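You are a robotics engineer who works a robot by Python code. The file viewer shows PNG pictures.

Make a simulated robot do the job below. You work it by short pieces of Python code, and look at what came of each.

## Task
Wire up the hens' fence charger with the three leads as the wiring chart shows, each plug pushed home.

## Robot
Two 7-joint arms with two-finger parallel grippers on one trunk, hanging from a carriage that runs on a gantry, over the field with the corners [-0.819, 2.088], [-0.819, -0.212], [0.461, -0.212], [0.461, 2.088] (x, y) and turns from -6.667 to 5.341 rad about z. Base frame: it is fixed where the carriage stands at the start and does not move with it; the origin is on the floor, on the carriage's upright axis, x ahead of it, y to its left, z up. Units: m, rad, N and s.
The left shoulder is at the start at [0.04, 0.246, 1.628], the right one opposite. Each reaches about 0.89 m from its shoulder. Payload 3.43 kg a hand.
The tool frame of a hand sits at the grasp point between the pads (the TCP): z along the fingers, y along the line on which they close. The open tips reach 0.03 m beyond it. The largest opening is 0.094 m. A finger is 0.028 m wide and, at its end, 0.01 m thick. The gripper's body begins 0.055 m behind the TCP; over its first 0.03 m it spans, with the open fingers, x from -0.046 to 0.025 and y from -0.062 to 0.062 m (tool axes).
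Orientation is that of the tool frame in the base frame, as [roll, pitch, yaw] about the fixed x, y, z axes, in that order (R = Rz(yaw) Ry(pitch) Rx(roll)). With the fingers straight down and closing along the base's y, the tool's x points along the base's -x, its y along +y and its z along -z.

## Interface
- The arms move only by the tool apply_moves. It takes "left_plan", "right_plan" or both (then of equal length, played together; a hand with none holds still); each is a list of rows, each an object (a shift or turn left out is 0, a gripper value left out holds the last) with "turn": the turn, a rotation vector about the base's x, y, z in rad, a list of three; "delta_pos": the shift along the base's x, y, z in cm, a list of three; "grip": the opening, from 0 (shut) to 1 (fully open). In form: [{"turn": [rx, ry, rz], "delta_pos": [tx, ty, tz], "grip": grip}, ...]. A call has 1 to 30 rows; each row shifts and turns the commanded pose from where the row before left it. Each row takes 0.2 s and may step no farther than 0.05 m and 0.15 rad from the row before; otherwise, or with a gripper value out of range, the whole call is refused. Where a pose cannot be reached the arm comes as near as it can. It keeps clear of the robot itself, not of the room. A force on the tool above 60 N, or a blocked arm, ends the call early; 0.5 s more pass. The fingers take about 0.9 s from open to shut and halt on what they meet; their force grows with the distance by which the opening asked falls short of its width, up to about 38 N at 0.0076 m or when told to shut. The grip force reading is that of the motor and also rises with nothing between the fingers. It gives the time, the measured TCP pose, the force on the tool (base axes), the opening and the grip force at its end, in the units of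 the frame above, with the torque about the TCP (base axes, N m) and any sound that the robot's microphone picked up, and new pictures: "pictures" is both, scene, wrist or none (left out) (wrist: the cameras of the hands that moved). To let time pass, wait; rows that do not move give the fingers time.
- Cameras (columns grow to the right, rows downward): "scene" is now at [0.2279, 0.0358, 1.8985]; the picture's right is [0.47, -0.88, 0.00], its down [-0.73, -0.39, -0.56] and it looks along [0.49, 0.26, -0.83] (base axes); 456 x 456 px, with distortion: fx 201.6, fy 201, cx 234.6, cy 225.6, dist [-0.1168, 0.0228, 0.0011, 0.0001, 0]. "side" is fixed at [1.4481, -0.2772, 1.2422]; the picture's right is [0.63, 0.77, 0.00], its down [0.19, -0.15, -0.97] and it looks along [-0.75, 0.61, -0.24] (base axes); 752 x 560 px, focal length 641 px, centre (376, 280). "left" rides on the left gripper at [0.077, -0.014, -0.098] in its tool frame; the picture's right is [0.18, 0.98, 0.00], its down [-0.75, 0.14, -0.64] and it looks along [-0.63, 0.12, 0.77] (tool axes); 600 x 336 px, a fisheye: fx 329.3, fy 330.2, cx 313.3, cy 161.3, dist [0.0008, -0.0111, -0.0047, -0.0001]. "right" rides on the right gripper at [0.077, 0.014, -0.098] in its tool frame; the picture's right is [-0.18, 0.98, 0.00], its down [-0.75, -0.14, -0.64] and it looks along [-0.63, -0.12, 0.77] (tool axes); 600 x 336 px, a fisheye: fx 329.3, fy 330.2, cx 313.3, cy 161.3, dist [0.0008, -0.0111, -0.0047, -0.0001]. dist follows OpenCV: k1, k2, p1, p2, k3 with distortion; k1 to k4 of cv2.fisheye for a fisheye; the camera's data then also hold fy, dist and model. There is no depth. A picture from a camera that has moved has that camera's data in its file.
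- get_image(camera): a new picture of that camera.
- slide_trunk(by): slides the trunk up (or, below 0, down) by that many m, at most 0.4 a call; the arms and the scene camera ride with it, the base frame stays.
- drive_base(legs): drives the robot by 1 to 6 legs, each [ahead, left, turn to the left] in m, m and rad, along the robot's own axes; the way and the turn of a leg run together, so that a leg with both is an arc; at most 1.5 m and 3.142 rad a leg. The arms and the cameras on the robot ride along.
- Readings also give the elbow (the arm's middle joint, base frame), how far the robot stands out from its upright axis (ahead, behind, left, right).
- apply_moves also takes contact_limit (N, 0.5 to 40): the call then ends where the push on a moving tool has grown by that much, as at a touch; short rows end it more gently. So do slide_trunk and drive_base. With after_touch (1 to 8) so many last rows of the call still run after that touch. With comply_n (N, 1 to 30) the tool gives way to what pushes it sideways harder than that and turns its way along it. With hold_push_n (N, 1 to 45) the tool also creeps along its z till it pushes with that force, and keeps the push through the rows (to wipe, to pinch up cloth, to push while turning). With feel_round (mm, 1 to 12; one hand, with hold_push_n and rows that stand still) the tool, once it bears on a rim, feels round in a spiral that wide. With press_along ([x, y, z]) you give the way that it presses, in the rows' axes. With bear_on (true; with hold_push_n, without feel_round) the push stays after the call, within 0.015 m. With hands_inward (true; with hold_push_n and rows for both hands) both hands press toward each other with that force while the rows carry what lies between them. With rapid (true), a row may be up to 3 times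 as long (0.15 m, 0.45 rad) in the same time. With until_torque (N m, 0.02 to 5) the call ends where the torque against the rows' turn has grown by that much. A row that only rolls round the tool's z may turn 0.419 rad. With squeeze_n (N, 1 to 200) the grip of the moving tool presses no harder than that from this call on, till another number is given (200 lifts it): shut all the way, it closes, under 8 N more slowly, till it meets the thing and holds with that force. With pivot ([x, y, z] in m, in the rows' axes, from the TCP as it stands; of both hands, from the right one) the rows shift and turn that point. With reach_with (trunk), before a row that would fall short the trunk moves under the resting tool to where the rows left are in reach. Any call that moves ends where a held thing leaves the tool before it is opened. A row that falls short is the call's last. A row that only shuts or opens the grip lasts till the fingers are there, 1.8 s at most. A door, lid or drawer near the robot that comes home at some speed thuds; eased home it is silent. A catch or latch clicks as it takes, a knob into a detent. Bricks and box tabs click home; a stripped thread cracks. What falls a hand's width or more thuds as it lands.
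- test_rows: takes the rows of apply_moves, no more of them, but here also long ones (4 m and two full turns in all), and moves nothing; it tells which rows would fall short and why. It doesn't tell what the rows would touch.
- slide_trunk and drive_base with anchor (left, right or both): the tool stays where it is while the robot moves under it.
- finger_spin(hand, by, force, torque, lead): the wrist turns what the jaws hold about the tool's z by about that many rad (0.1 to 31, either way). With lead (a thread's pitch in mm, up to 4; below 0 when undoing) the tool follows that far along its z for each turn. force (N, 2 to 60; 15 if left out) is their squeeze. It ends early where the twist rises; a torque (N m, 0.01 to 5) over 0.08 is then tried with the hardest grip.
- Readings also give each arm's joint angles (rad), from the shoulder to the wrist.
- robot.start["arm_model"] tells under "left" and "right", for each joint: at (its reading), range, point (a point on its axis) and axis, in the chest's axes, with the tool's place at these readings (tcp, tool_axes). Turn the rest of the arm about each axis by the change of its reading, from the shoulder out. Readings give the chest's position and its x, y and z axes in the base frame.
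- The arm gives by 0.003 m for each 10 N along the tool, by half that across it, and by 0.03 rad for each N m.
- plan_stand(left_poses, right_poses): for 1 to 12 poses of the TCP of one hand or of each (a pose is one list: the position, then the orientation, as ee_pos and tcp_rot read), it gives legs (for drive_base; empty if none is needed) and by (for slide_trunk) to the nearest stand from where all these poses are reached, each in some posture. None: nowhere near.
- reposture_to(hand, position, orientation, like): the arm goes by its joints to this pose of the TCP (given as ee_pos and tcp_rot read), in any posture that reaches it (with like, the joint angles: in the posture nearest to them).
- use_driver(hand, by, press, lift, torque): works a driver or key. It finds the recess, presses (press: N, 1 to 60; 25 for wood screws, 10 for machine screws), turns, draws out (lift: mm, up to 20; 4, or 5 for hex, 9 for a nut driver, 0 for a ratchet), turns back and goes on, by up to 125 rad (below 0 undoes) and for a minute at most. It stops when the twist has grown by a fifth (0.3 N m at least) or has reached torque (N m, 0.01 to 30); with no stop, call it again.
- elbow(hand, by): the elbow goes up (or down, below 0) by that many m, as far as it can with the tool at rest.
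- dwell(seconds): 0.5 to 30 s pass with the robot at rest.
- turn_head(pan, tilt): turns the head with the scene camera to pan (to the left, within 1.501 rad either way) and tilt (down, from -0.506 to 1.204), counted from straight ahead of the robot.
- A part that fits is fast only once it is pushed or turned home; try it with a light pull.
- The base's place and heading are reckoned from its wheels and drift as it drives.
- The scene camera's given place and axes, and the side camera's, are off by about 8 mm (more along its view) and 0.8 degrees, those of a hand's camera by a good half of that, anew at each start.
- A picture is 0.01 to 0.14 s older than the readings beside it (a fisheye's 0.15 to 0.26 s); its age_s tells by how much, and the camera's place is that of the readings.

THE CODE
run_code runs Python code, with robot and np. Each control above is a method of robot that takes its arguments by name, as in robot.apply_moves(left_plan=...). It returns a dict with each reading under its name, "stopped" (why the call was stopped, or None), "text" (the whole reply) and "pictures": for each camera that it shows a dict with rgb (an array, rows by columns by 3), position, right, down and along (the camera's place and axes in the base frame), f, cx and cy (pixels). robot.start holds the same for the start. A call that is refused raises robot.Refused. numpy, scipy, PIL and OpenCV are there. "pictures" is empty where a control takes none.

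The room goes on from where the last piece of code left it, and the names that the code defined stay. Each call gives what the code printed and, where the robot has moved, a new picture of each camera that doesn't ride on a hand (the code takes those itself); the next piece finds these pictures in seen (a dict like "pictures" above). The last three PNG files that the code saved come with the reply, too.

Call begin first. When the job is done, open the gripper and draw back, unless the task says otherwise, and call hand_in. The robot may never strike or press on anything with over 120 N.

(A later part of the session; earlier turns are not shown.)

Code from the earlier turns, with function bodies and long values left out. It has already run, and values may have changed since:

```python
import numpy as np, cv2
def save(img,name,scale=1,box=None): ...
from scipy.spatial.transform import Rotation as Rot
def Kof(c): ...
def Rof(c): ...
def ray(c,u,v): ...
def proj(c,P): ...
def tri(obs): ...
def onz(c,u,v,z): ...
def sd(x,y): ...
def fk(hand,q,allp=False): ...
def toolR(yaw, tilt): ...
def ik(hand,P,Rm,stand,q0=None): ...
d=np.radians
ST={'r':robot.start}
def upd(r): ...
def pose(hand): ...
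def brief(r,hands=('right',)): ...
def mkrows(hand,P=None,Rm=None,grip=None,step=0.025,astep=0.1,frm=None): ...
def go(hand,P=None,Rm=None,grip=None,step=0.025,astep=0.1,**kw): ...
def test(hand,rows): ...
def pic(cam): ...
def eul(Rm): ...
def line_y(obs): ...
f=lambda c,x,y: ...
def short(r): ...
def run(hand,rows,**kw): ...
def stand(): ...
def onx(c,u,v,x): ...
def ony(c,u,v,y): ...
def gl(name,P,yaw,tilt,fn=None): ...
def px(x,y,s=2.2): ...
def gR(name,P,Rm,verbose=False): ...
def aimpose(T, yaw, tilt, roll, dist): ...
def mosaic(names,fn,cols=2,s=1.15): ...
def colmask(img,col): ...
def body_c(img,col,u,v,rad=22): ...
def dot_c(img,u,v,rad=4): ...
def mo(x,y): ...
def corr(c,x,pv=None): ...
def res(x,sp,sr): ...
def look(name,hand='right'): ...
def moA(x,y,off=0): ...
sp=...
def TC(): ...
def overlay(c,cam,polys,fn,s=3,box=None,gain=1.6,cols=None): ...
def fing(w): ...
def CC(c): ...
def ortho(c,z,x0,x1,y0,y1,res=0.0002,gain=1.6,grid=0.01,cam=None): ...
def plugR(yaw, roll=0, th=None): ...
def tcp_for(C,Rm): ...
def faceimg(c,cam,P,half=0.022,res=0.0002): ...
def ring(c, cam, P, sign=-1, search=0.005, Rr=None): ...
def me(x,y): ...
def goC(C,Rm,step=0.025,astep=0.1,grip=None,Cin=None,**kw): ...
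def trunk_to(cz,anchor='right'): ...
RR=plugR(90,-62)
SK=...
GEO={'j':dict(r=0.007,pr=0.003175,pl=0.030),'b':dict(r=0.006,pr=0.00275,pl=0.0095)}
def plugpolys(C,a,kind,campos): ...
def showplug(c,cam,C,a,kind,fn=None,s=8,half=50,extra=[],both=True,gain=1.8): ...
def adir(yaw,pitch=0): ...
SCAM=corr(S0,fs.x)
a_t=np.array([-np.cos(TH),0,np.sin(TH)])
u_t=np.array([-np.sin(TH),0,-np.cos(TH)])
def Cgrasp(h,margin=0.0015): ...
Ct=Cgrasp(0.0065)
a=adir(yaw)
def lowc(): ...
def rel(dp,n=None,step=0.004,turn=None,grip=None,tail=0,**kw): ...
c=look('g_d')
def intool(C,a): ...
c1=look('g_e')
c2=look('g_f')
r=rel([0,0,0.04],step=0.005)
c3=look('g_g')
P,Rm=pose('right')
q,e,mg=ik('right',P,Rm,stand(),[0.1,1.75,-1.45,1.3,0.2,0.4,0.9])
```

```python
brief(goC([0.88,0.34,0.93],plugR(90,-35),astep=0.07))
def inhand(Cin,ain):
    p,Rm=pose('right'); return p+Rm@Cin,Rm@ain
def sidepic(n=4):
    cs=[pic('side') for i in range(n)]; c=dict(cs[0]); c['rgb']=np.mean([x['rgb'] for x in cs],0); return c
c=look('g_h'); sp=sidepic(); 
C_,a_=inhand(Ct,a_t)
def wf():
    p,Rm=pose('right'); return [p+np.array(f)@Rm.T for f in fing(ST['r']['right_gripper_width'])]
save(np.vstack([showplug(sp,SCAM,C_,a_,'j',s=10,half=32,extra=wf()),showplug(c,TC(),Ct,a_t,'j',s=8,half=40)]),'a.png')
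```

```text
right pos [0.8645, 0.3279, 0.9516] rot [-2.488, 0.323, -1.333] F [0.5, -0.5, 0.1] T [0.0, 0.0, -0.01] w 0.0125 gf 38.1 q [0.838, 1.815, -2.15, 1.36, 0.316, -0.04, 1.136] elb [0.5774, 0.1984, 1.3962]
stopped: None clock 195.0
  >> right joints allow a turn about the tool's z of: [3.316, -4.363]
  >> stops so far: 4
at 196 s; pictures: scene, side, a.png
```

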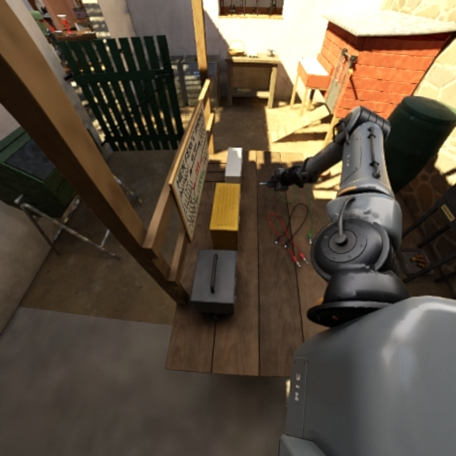

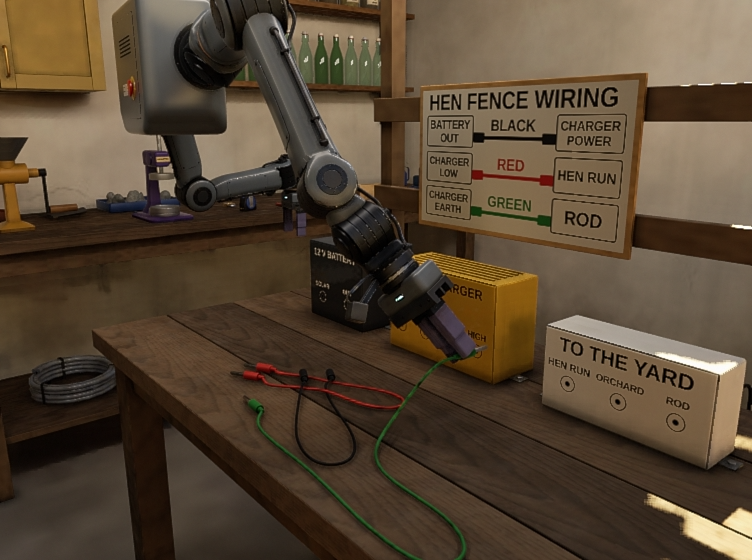

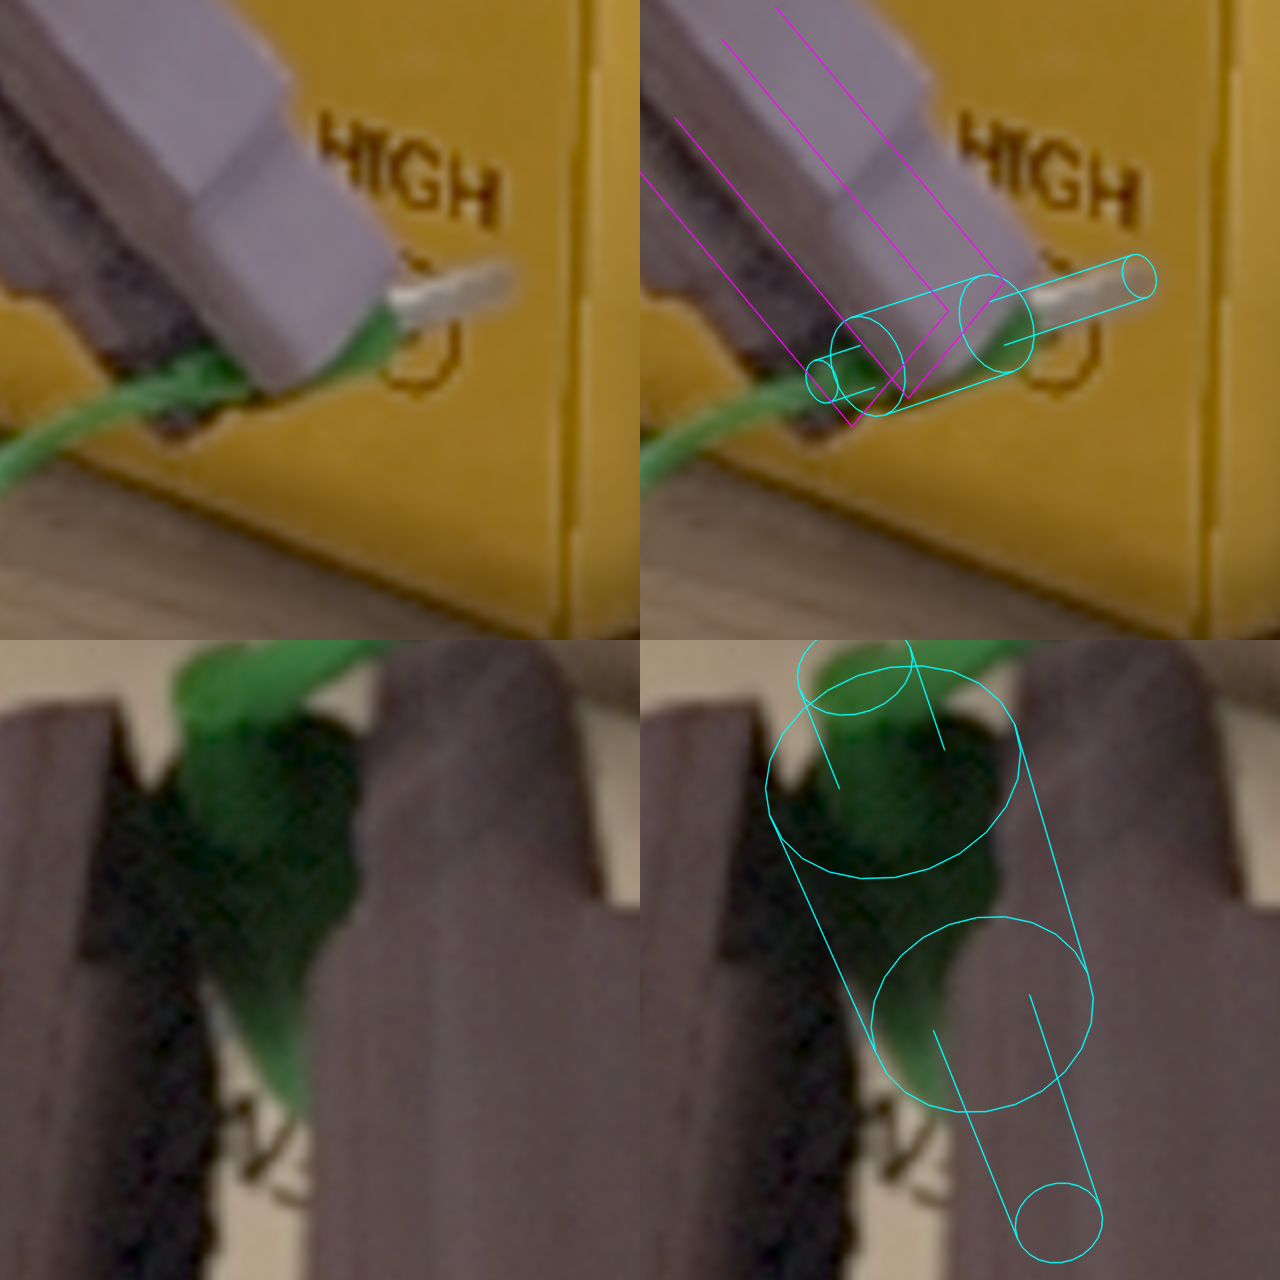

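```python
trunk_to(1.2); brief(goC([0.98,0.37,0.92],RR,astep=0.07)); brief(trunk_to(1.07))
def setplug(da=0,du=0,pitch=0,base=None):
    global Cin,ain
    Cin=(Ct if base is None else base)+a_t*da+u_t*du; ain=a_t*np.cos(d(pitch))+u_t*np.sin(d(pitch))
setplug(0.001,0.0002,-1.5)
def insR(roll):
    # tool orientation that puts the held plug's axis along +y
    Rm=plugR(90,roll); v=Rm@ain; ax=np.cross(v,[0,1,0]); return Rot.from_rotvec(ax).as_matrix()@Rm
RI=insR(-62)
brief(goC([1.06,0.40,0.89],RI,Cin=Cin))
brief(goC(SK['rod']-[0,0.043+0.012,0],RI,Cin=Cin,step=0.01))
def check(k,kind,fn='a.png'):
    c=look('chk'); sp=sidepic(); C_,a_=inhand(Cin,ain); tip=C_+a_*(0.013+GEO[kind]['pl']); print('tip',tip,'tip-socket',(tip-SK[k])*1000,'axis',a_)
    an=np.linspace(0,2*np.pi,40); rg=[SK[k]+0.0115*np.c_[np.cos(an),0*an,np.sin(an)],np.array([SK[k],SK[k]-[0,0.06,0]])]
    save(np.vstack([showplug(sp,SCAM,C_,a_,kind,s=10,half=32,extra=rg),showplug(c,CC(c),C_,a_,kind,s=5,half=64,extra=rg)]),fn)
check('rod','j')
```

```text
right pos [0.9582, 0.3551, 0.9326] rot [-2.025, 0.187, -1.211] F [0.4, 0.8, 0.1] T [0.03, 0.0, -0.01] w 0.0125 gf 37.9 q [0.831, 1.95, -1.885, 1.368, 0.325, -0.258, 0.846] elb [0.5631, 0.1732, 1.2619]
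stopped: None clock 200.4
  >> right joints allow a turn about the tool's z of: [3.84, -4.887]
  >> stops so far: 4
right pos [0.9578, 0.3552, 0.9332] rot [-2.028, 0.188, -1.211] F [-0.3, 0.2, 0.1] T [0.03, -0.02, -0.01] w 0.0125 gf 38.6 q [0.766, 2.201, -1.559, 1.515, 0.063, -0.145, 0.827] elb [0.5248, 0.1401, 1.193]
stopped: None clock 203.0
  >> stops so far: 4
right pos [1.0368, 0.386, 0.901] rot [-2.02, 0.196, -1.186] F [0.5, 0.1, -0.3] T [0.02, -0.01, -0.01] w 0.0125 gf 37.7 q [0.77, 1.906, -1.546, 1.07, 0.07, 0.023, 0.822] elb [0.5705, 0.1947, 1.129]
stopped: None clock 204.2
  >> right joints allow a turn about the tool's z of: [3.665, -5.236]
  >> stops so far: 4
right pos [1.0876, 0.4142, 0.8824] rot [-2.022, 0.196, -1.196] F [-0.9, 0.4, 0.3] T [0.0, 0.01, -0.02] w 0.0125 gf 38.3 q [0.768, 1.607, -1.429, 0.578, -0.01, 0.213, 0.735] elb [0.5935, 0.2679, 1.0614]
stopped: None clock 206.1
  >> right joints allow a turn about the tool's z of: [2.269, -3.84]
  >> stops so far: 4
tip [1.1108 0.4718 0.8701] tip-socket [ -1.0932 -12.8393   0.8369] axis [ 0.0057  1.     -0.0002]
at 207 s; pictures: scene, side, a.png
```

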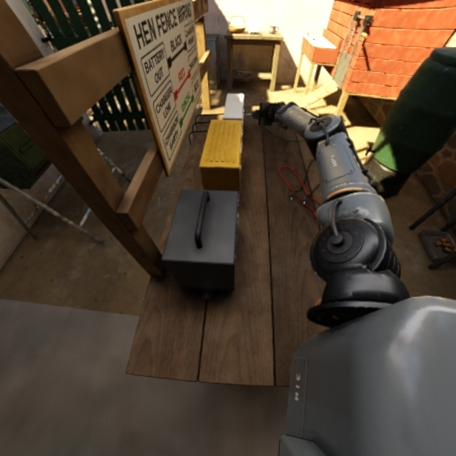

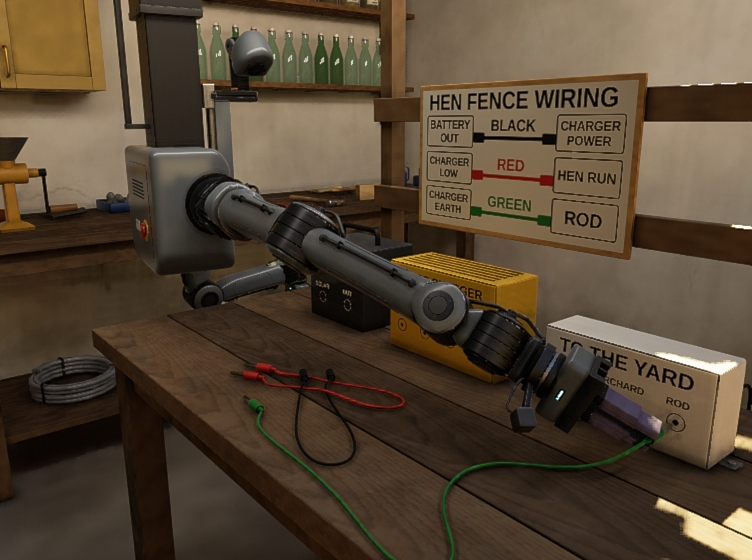

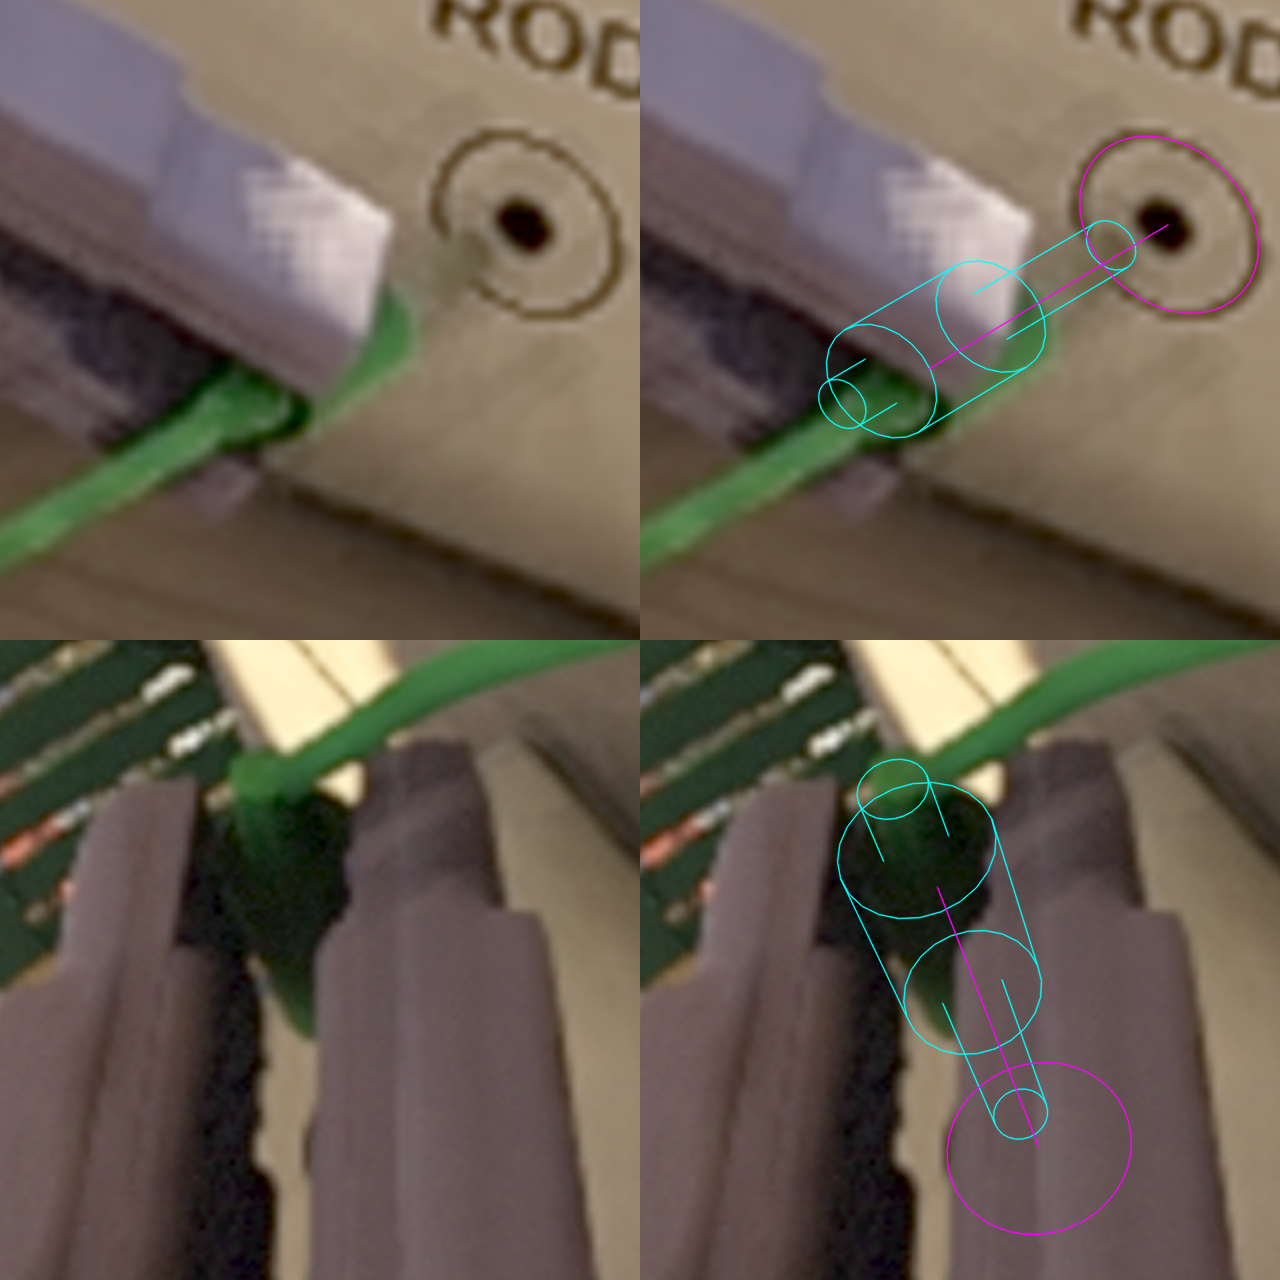

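```python
def tipstate(k,kind):
    C_,a_=inhand(Cin,ain); tip=C_+a_*(0.013+GEO[kind]['pl']); r=ST['r']
    print('tip-socket mm',((tip-SK[k])*1000).round(1),'F',r['right_force'],'T',r['right_ft_torque'],'w',r['right_gripper_width'],'|',r['stopped'])
    for l in r['text'].split('\n'):
        if any(w in l.lower() for w in('sound','click','heard','microphone','felt','feel','sank','reach','left the','slid')): print('  >>',l)
r=rel([0,0.022,0],step=0.001,contact_limit=4); tipstate('rod','j')
check('rod','j'); tipstate('rod','j')
```

```text
tip-socket mm [ 0.1  7.5 -0.1] F [0.1, -2.4, -0.4] T [-0.02, 0.04, -0.04] w 0.0125 | None
tip [1.112  0.4924 0.8692] tip-socket [ 0.0887  7.7677 -0.0532] axis [ 0.0087  1.     -0.002 ]
tip-socket mm [ 0.1  7.8 -0.1] F [0.0, -3.3, 0.3] T [-0.05, -0.01, -0.05] w 0.0125 | None
at 212 s; pictures: scene, side, a.png
```

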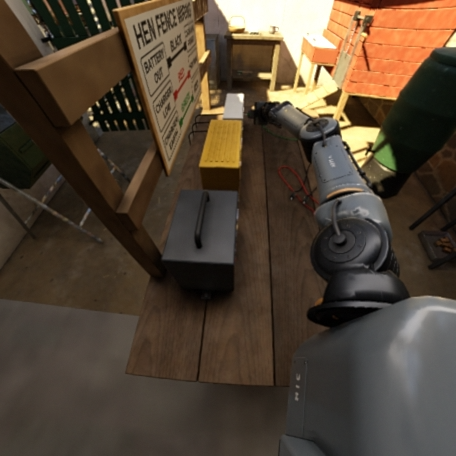

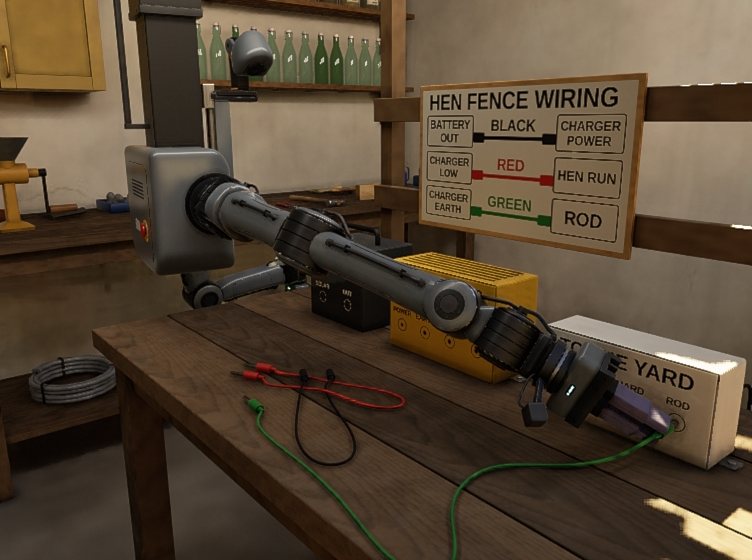

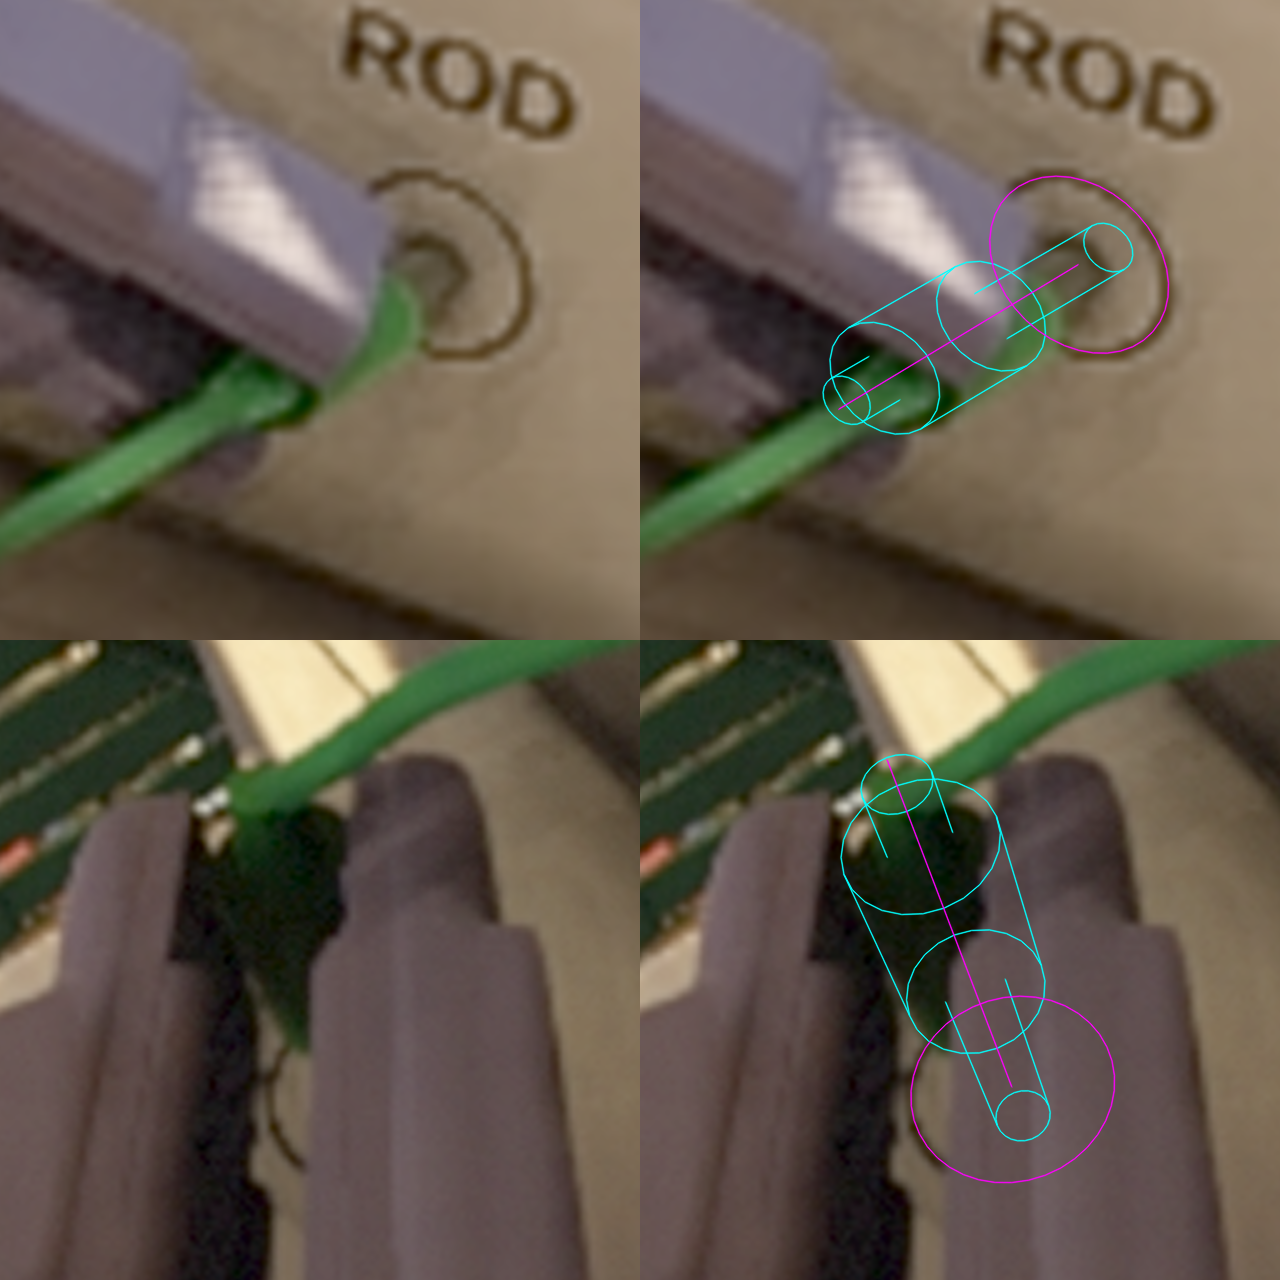

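```python
def push(k,kind,steps,fmax=22):
    for s_ in steps:
        r=rel([0,s_,0],step=0.001,tail=2,contact_limit=12); tipstate(k,kind)
        if r['stopped'] or short(r) or abs(r['right_force'][1])>fmax or np.hypot(r['right_force'][0],r['right_force'][2])>10: break
push('rod','j',[0.005,0.005,0.003,0.002,0.002,0.002,0.001,0.001,0.001,0.001,0.001,0.001],fmax=18)
print(ST['r']['text'])
check('rod','j')
```

```text
tip-socket mm [ 1.4 13.4  0.3] F [-0.3, -3.8, -0.9] T [-0.02, 0.03, -0.04] w 0.0125 | None
tip-socket mm [ 0.6 15.4 -0.2] F [-1.4, -5.7, -0.5] T [-0.01, -0.01, -0.09] w 0.0125 | None
tip-socket mm [ 0.6 16.2  0.9] F [-1.3, -8.5, -1.4] T [-0.14, 0.02, -0.12] w 0.0125 | None
tip-socket mm [ 0.5 16.   0.7] F [-1.4, -9.9, -0.8] T [-0.17, 0.02, -0.17] w 0.0125 | None
tip-socket mm [ 0.5 19.8 -0.1] F [-3.1, -9.2, 1.0] T [-0.14, 0.0, -0.12] w 0.0125 | None
tip-socket mm [ 1.4 20.4 -0.8] F [-6.1, -10.5, 1.1] T [-0.09, 0.08, -0.05] w 0.0125 | None
tip-socket mm [ 1.4 20.4 -0.8] F [-4.5, -8.9, 0.7] T [-0.08, 0.05, -0.09] w 0.0125 | None
tip-socket mm [ 1.7 20.7 -0.8] F [-6.4, -11.6, 2.8] T [-0.06, -0.01, -0.05] w 0.0125 | None
tip-socket mm [ 1.8 22.8  1. ] F [-6.4, -12.4, 2.1] T [-0.07, 0.0, -0.08] w 0.0125 | None
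tip-socket mm [ 1.9 23.3  1. ] F [-7.4, -12.9, 2.0] T [-0.07, 0.03, -0.07] w 0.0125 | None
tip-socket mm [ 1.6 25.   0.4] F [-6.1, -11.4, 3.4] T [-0.07, 0.01, -0.08] w 0.0125 | None
tip-socket mm [ 1.6 25.2  0.4] F [-7.0, -12.6, 2.4] T [-0.06, 0.06, -0.08] w 0.0125 | None
clock: 224.1
left_ee_pos: [-0.3204, 0.8156, 0.6145]
left_tcp_rot: [-3.139, -0.001, -1.738]
left_force: [0.3, 0.5, -1.0]
left_mean force: [-0.18, 0.03, 0.04]
left_ft_torque: [0.03, 0.04, 0.0]
left_gripper_width: 0.0939
left_grasp_force: 0.0
left_joint angles: [0.141, 0.197, 0.122, 1.642, 0.644, -1.866, -0.775]
left_elbow: [-0.285, 0.476, 0.7467]
right_ee_pos: [1.0895, 0.4525, 0.8822]
right_tcp_rot: [-2.022, 0.188, -1.205]
right_force: [-7.0, -12.6, 2.4]
right_mean force: [-7.53, -12.19, 1.97]
right_ft_torque: [-0.06, 0.06, -0.08]
right_gripper_width: 0.0125
right_grasp_force: 37.8
right_joint angles: [0.892, 1.513, -1.3, 0.497, -0.175, 0.171, 0.504]
right_elbow: [0.5941, 0.2928, 1.0448]
right joints allow a turn about the tool's z of: [6.283, -3.665]
trunk travel left (down, up): [-0.223, 0.558]
robot x, y, heading: [0.0071, 0.3115, 1.407]
stands out: [0.503, 0.094, 0.468, 1.08]
chest position: [0.0039, 0.3038, 1.0712]
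chest axes: [[0.1647, 0.9863, -0.0019], [-0.9863, 0.1647, 0.0005], [0.0008, 0.0018, 1.0]]
head pan, tilt: [-1.349, 0.948]
stops so far: 4
tip [1.1135 0.5099 0.8696] tip-socket [ 1.5752 25.3084  0.3769] axis [ 0.0167  0.9998 -0.0076]
at 225 s; pictures: scene, side, a.png
```

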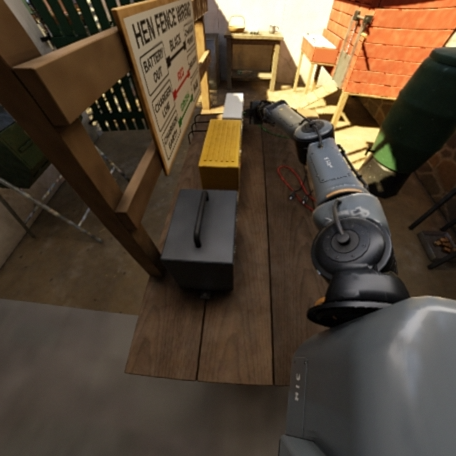

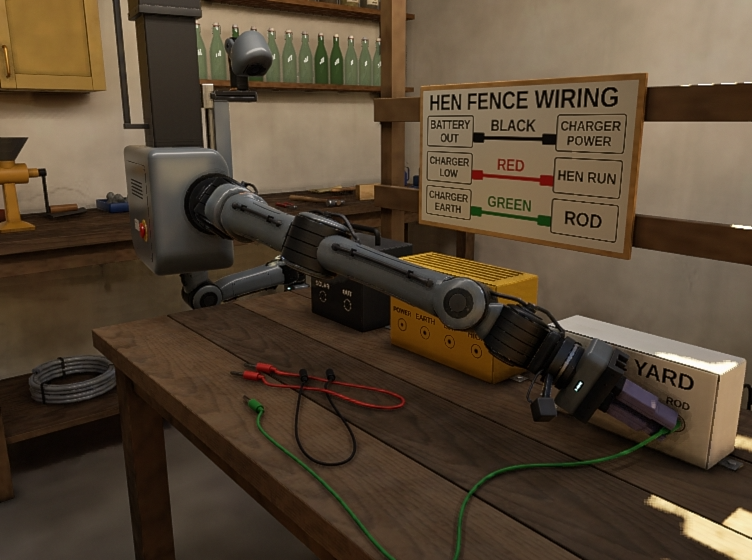

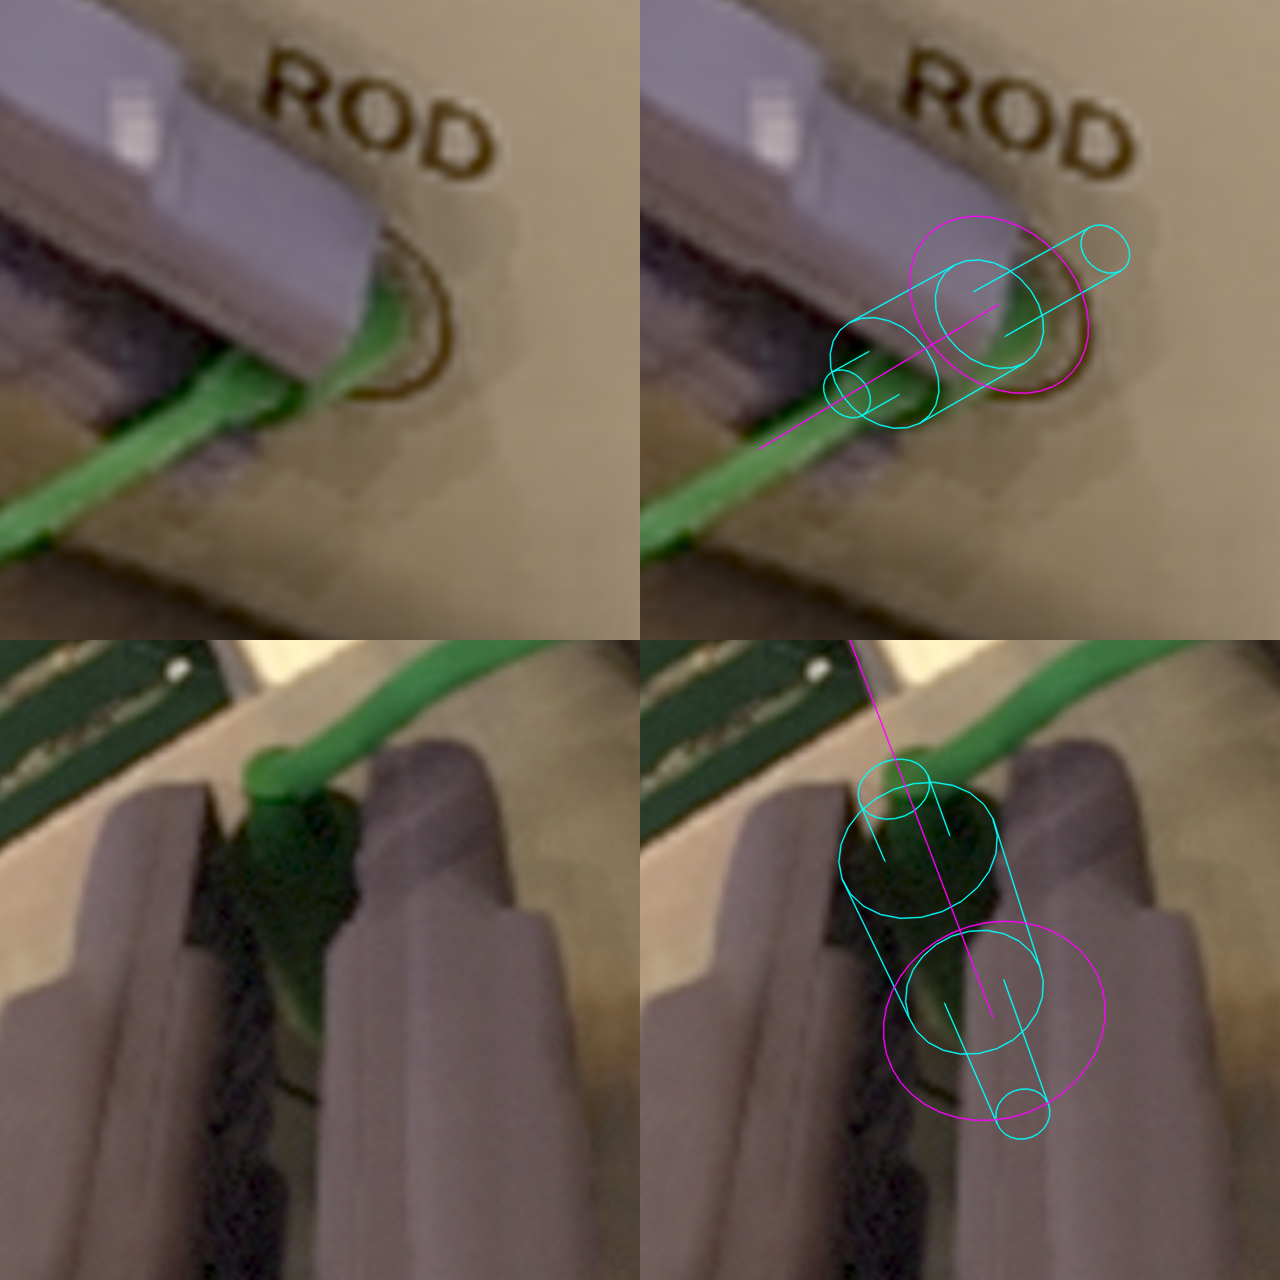

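```python
def tipstate(k,kind):
    C_,a_=inhand(Cin,ain); tip=C_+a_*(0.013+GEO[kind]['pl']); r=ST['r']
    print('tip-socket mm',((tip-SK[k])*1000).round(1),'F',r.get('right_mean force',r['right_force']),'T',r['right_ft_torque'],'w',r['right_gripper_width'],'|',r['stopped'])
    known=('clock','left_','right_','trunk travel','robot x','stands out','chest','head pan','at ','stops so','right joints','stopped in')
    for l in r['text'].split('\n'):
        if l.strip() and not l.startswith(known): print('  >>',l)
def Fm(): r=ST['r']; return np.array(r.get('right_mean force',r['right_force']))
def push(k,kind,steps,fmax=22,relieve=0.00012):
    for s_ in steps:
        F=Fm(); lat=np.array([F[0],0,F[2]]); lat=np.where(np.abs(lat)>1.5,lat,0)*relieve
        r=rel(np.clip(lat,-0.001,0.001)+[0,s_,0],step=0.001,tail=3,contact_limit=15); tipstate(k,kind)
        F=Fm()
        if r['stopped'] or short(r) or abs(F[1])>fmax or np.hypot(F[0],F[2])>12: break
push('rod','j',[0.001]*14,fmax=26)
check('rod','j')
```

```text
tip-socket mm [ 0.8 27.8 -0.9] F [-2.86, -10.92, -0.06] T [-0.17, 0.02, -0.2] w 0.0125 | None
  >> heard: snap
tip-socket mm [ 0.9 27.8 -1. ] F [-0.08, -11.51, -1.4] T [-0.24, 0.03, -0.3] w 0.0125 | None
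tip-socket mm [ 1.  27.8 -1. ] F [0.02, -12.74, -1.32] T [-0.22, 0.05, -0.33] w 0.0125 | None
tip-socket mm [ 1.  27.8 -1. ] F [-2.56, -13.5, -0.44] T [-0.2, 0.08, -0.29] w 0.0125 | None
tip-socket mm [ 1.  27.8 -1.1] F [-0.59, -14.68, -1.07] T [-0.24, 0.03, -0.35] w 0.0125 | None
tip-socket mm [ 1.  27.8 -1. ] F [-3.26, -16.2, -0.64] T [-0.28, 0.06, -0.32] w 0.0125 | None
tip-socket mm [ 1.  27.9 -1.1] F [-1.28, -17.38, -1.75] T [-0.27, 0.06, -0.45] w 0.0125 | None
tip-socket mm [ 1.  27.9 -1. ] F [-4.46, -18.63, -1.3] T [-0.31, 0.03, -0.29] w 0.0125 | None
tip-socket mm [ 1.5 28.1  0.4] F [-3.24, -19.96, 0.39] T [-0.21, 0.04, -0.39] w 0.0125 | None
tip-socket mm [ 1.4 28.2  0.3] F [-2.87, -20.74, -0.19] T [-0.21, 0.06, -0.47] w 0.0125 | None
tip-socket mm [ 1.5 28.1  0.4] F [-3.56, -22.2, -0.5] T [-0.25, 0.07, -0.38] w 0.0125 | None
tip-socket mm [ 1.4 28.1  0.4] F [-0.26, -22.78, -1.15] T [-0.28, 0.0, -0.47] w 0.0125 | None
tip-socket mm [ 1.7 28.1  0.2] F [-0.65, -23.65, -1.38] T [-0.29, 0.02, -0.47] w 0.0125 | None
tip-socket mm [ 1.8 28.   0.3] F [-1.16, -25.1, -1.43] T [-0.32, 0.06, -0.52] w 0.0125 | None
tip [1.1134 0.5128 0.8695] tip-socket [ 1.507  28.2087  0.3036] axis [ 0.0398  0.9989 -0.0252]
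at 241 s; pictures: scene, side, a.png
```

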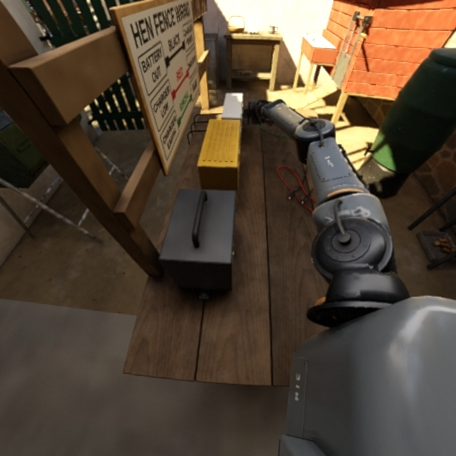

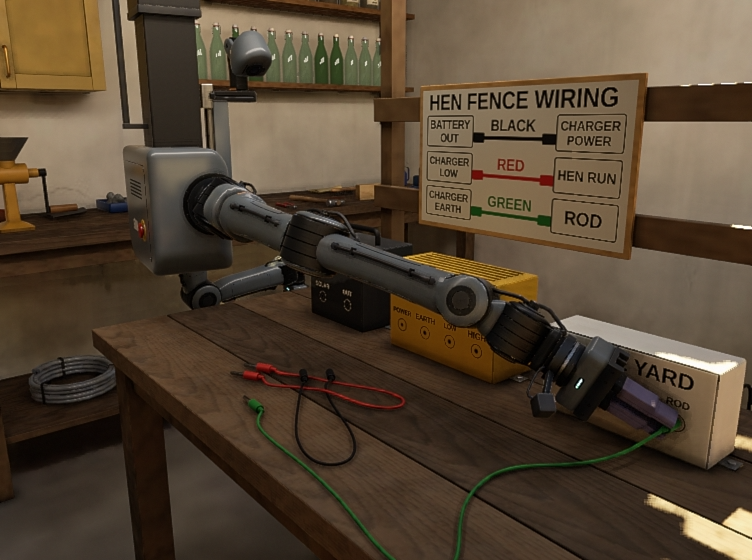

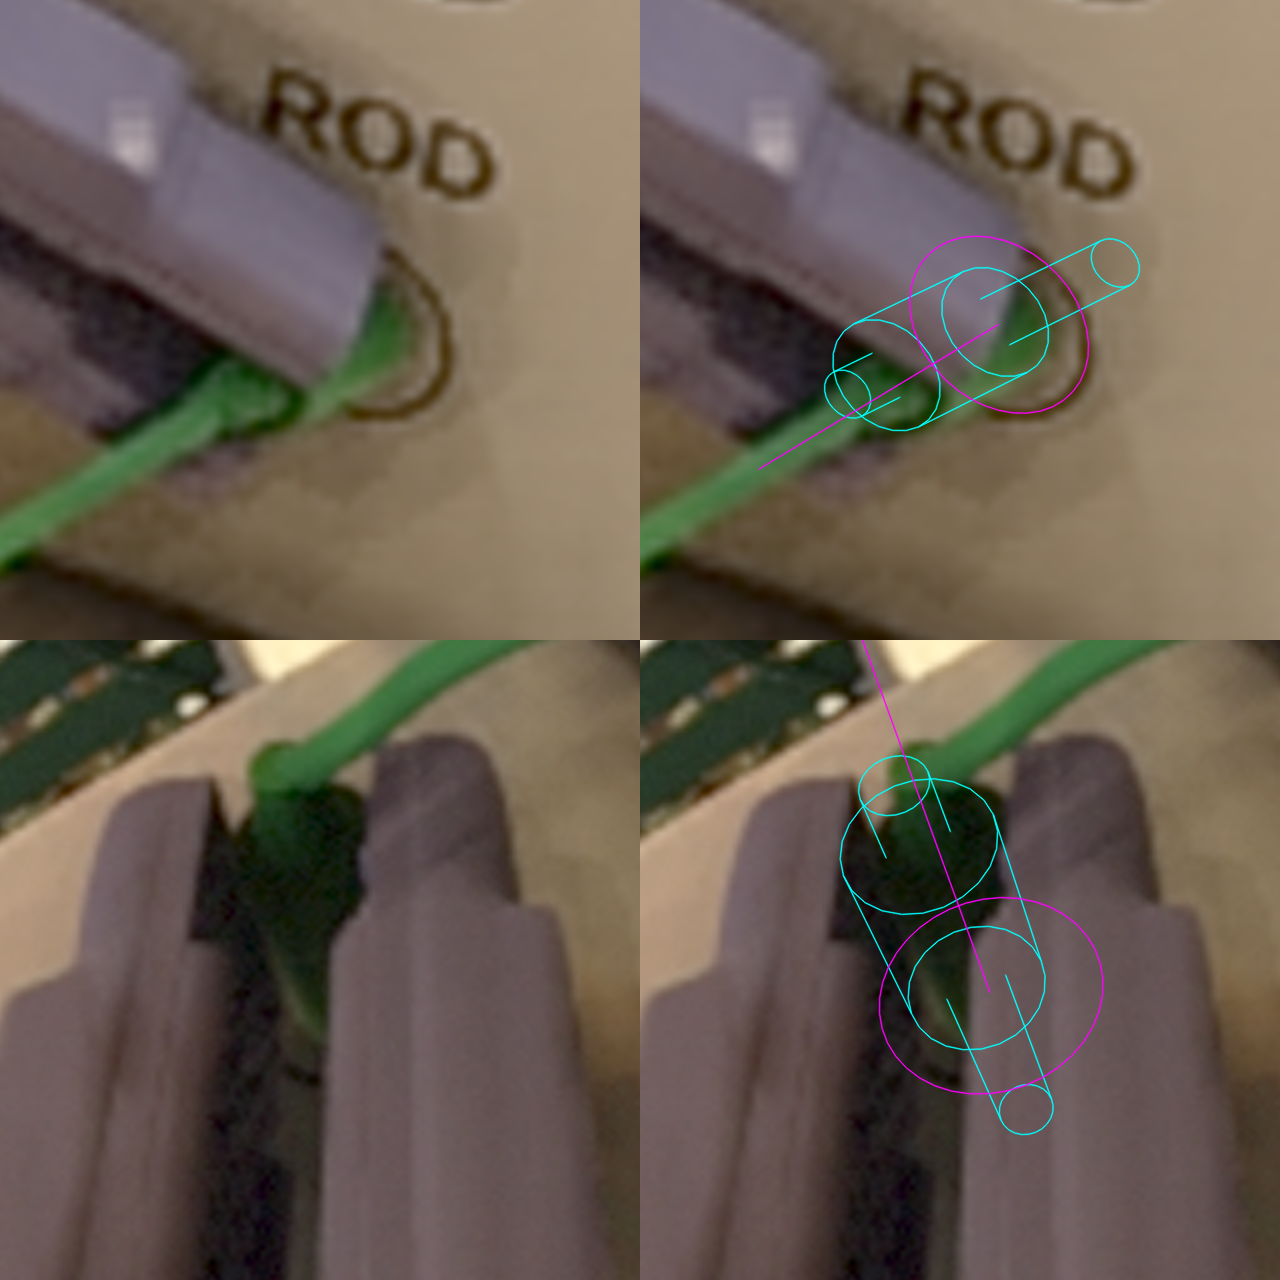

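```python
def unload(k,kind,target=0.0,ky=0.0006,n=12):
    for i in range(n):
        F=Fm()-[0,target,0]
        if abs(F[1])<0.9 and np.hypot(F[0],F[2])<2.5: break
        lat=np.array([F[0],0,F[2]]); lat=np.clip(np.where(np.abs(lat)>1.2,lat,0)*0.00013,-0.001,0.001)
        rel(lat+[0,np.clip(F[1]*ky,-0.006,0.006),0],step=0.0015,tail=3); tipstate(k,kind)
unload('rod','j')
print('pull'); unload('rod','j',target=2.5,n=3); print('rest'); unload('rod','j',n=3)
r=run('right',[{'grip':0.3}]); tipstate('rod','j')
c=look('rod_open')
zt=pose('right')[1][:,2]
r=rel(-zt*0.035,step=0.004,contact_limit=5); tipstate('rod','j')
c2=look('rod_back'); sp=sidepic()
Ch=SK['rod']-[0,0.013,0]
save(np.vstack([showplug(sp,SCAM,Ch,[0,1,0],'j',s=10,half=32),showplug(c2,CC(c2),Ch,[0,1,0],'j',s=8,half=40)]),'a.png')
```

```text
tip-socket mm [ 1.4 28.1  0.5] F [1.95, -17.96, -2.82] T [-0.38, 0.04, -0.54] w 0.0125 | None
tip-socket mm [ 1.2 28.2  0.6] F [-0.52, -11.66, 0.06] T [-0.2, -0.03, -0.38] w 0.0125 | None
tip-socket mm [ 0.6 28.2  0.9] F [3.49, -3.46, -0.61] T [-0.11, 0.01, -0.29] w 0.0125 | None
tip-socket mm [ 0.3 28.2  1. ] F [4.44, -0.64, -0.23] T [-0.08, -0.03, -0.23] w 0.0125 | None
tip-socket mm [ 0.4 27.8 -0.5] F [4.31, 0.09, -0.26] T [-0.04, -0.04, -0.19] w 0.0125 | None
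tip-socket mm [ 0.3 27.8 -0.4] F [1.36, -1.16, 1.39] T [-0.01, -0.04, -0.13] w 0.0125 | None
tip-socket mm [ 0.3 27.8 -0.5] F [1.24, -0.34, 2.55] T [0.01, -0.04, -0.12] w 0.0125 | None
tip-socket mm [ 0.4 27.7 -0.5] F [2.44, 0.17, 0.49] T [-0.02, -0.03, -0.1] w 0.0125 | None
pull
tip-socket mm [ 0.3 27.7 -0.6] F [0.52, 0.78, 0.82] T [-0.02, 0.0, -0.06] w 0.0125 | None
tip-socket mm [ 0.4 27.7 -0.5] F [2.52, 3.97, -0.56] T [0.0, -0.02, -0.11] w 0.0125 | None
tip-socket mm [ 0.3 27.8 -0.5] F [0.23, 2.33, 0.53] T [0.02, 0.0, -0.02] w 0.0125 | None
rest
tip-socket mm [ 0.2 27.8 -0.5] F [-0.31, 0.75, 0.32] T [0.01, 0.0, -0.01] w 0.0125 | None
tip-socket mm [ 0.3 27.6 -0.5] F [0.23, 0.13, 0.01] T [0.01, -0.01, 0.0] w 0.0286 | None
tip-socket mm [-29.2  12.   15.8] F [-0.5, -0.7, 0.0] T [0.0, 0.0, 0.0] w 0.0286 | None
at 259 s; pictures: scene, side, a.png
```

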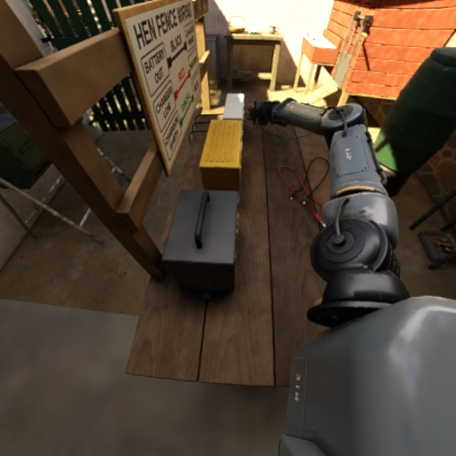

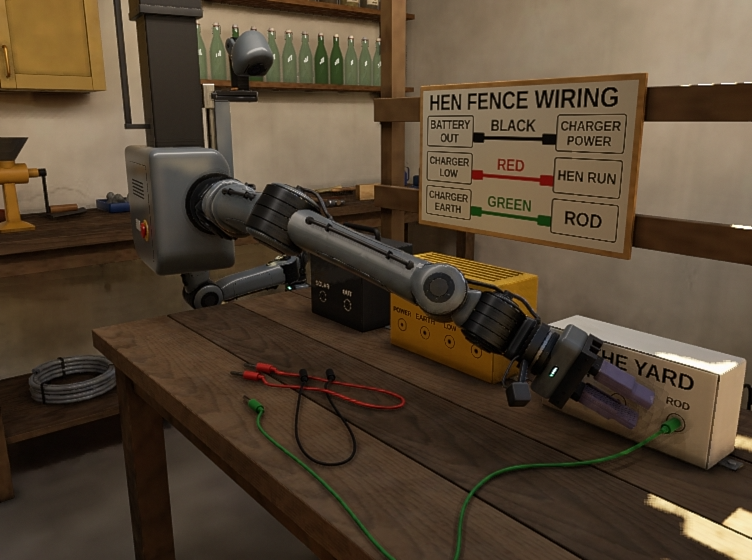

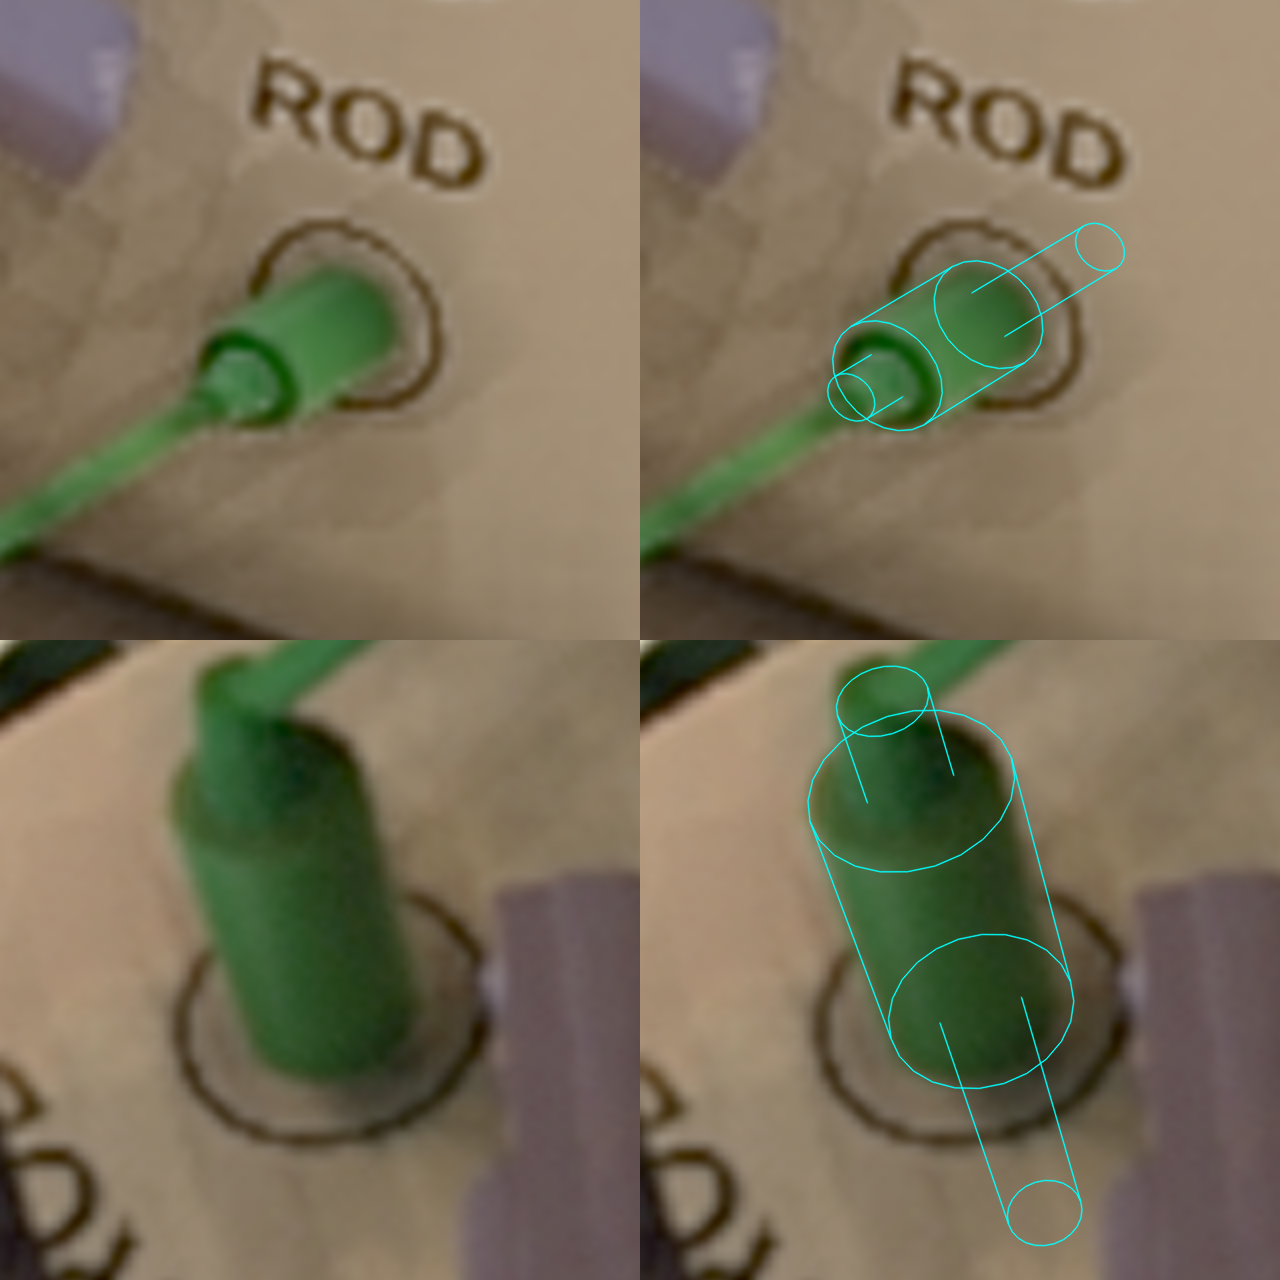

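```python
goC([0.98,0.38,0.93],RR); trunk_to(1.2); goC([0.88,0.34,0.96],plugR(90,-35)); trunk_to(1.37); brief(ST['r'])
def repost(P,Rm,q0=[0.0,1.8,-1.5,1.6,0.1,0.4,0.5]):
    q,e,mg=ik('right',P,Rm,stand(),q0); print(q,e,mg); assert e<0.01
    r=upd(robot.reposture_to(hand='right',position=list(map(float,P)),orientation=eul(Rm),like=q.tolist())); brief(r)
repost([0.72,0.22,1.04],toolR(d(90),d(-15)))
c=look('ov1'); run('right',[{'grip':1.0}]); c=look('ov1'); save(np.clip(255*(c['rgb']/255.)**0.7,0,255),'a.png',2.2)
```

```text
right pos [0.865, 0.3277, 0.9816] rot [-2.497, 0.321, -1.339] F [0.7, -0.6, -0.9] T [0.04, -0.04, 0.0] w 0.0286 gf 0.0 q [1.002, 1.936, -2.117, 1.435, 0.141, -0.009, 1.007] elb [0.5636, 0.16, 1.4109]
stopped: None clock 267.5
  >> stops so far: 4
[ 0.248   2.1386 -1.4415  1.7509 -0.6525  0.3081  1.238 ] 6.144058380662125e-05 0.4270674333684603
right pos [0.7202, 0.2204, 1.0411] rot [-3.136, -0.264, -1.575] F [0.7, 0.9, -0.1] T [0.02, 0.03, -0.02] w 0.0286 gf 0.1 q [0.271, 2.133, -1.445, 1.749, -0.672, 0.297, 1.236] elb [0.5481, 0.2167, 1.5261]
stopped: None clock 269.7
  >> stops so far: 4
at 272 s; pictures: scene, side, a.png
```

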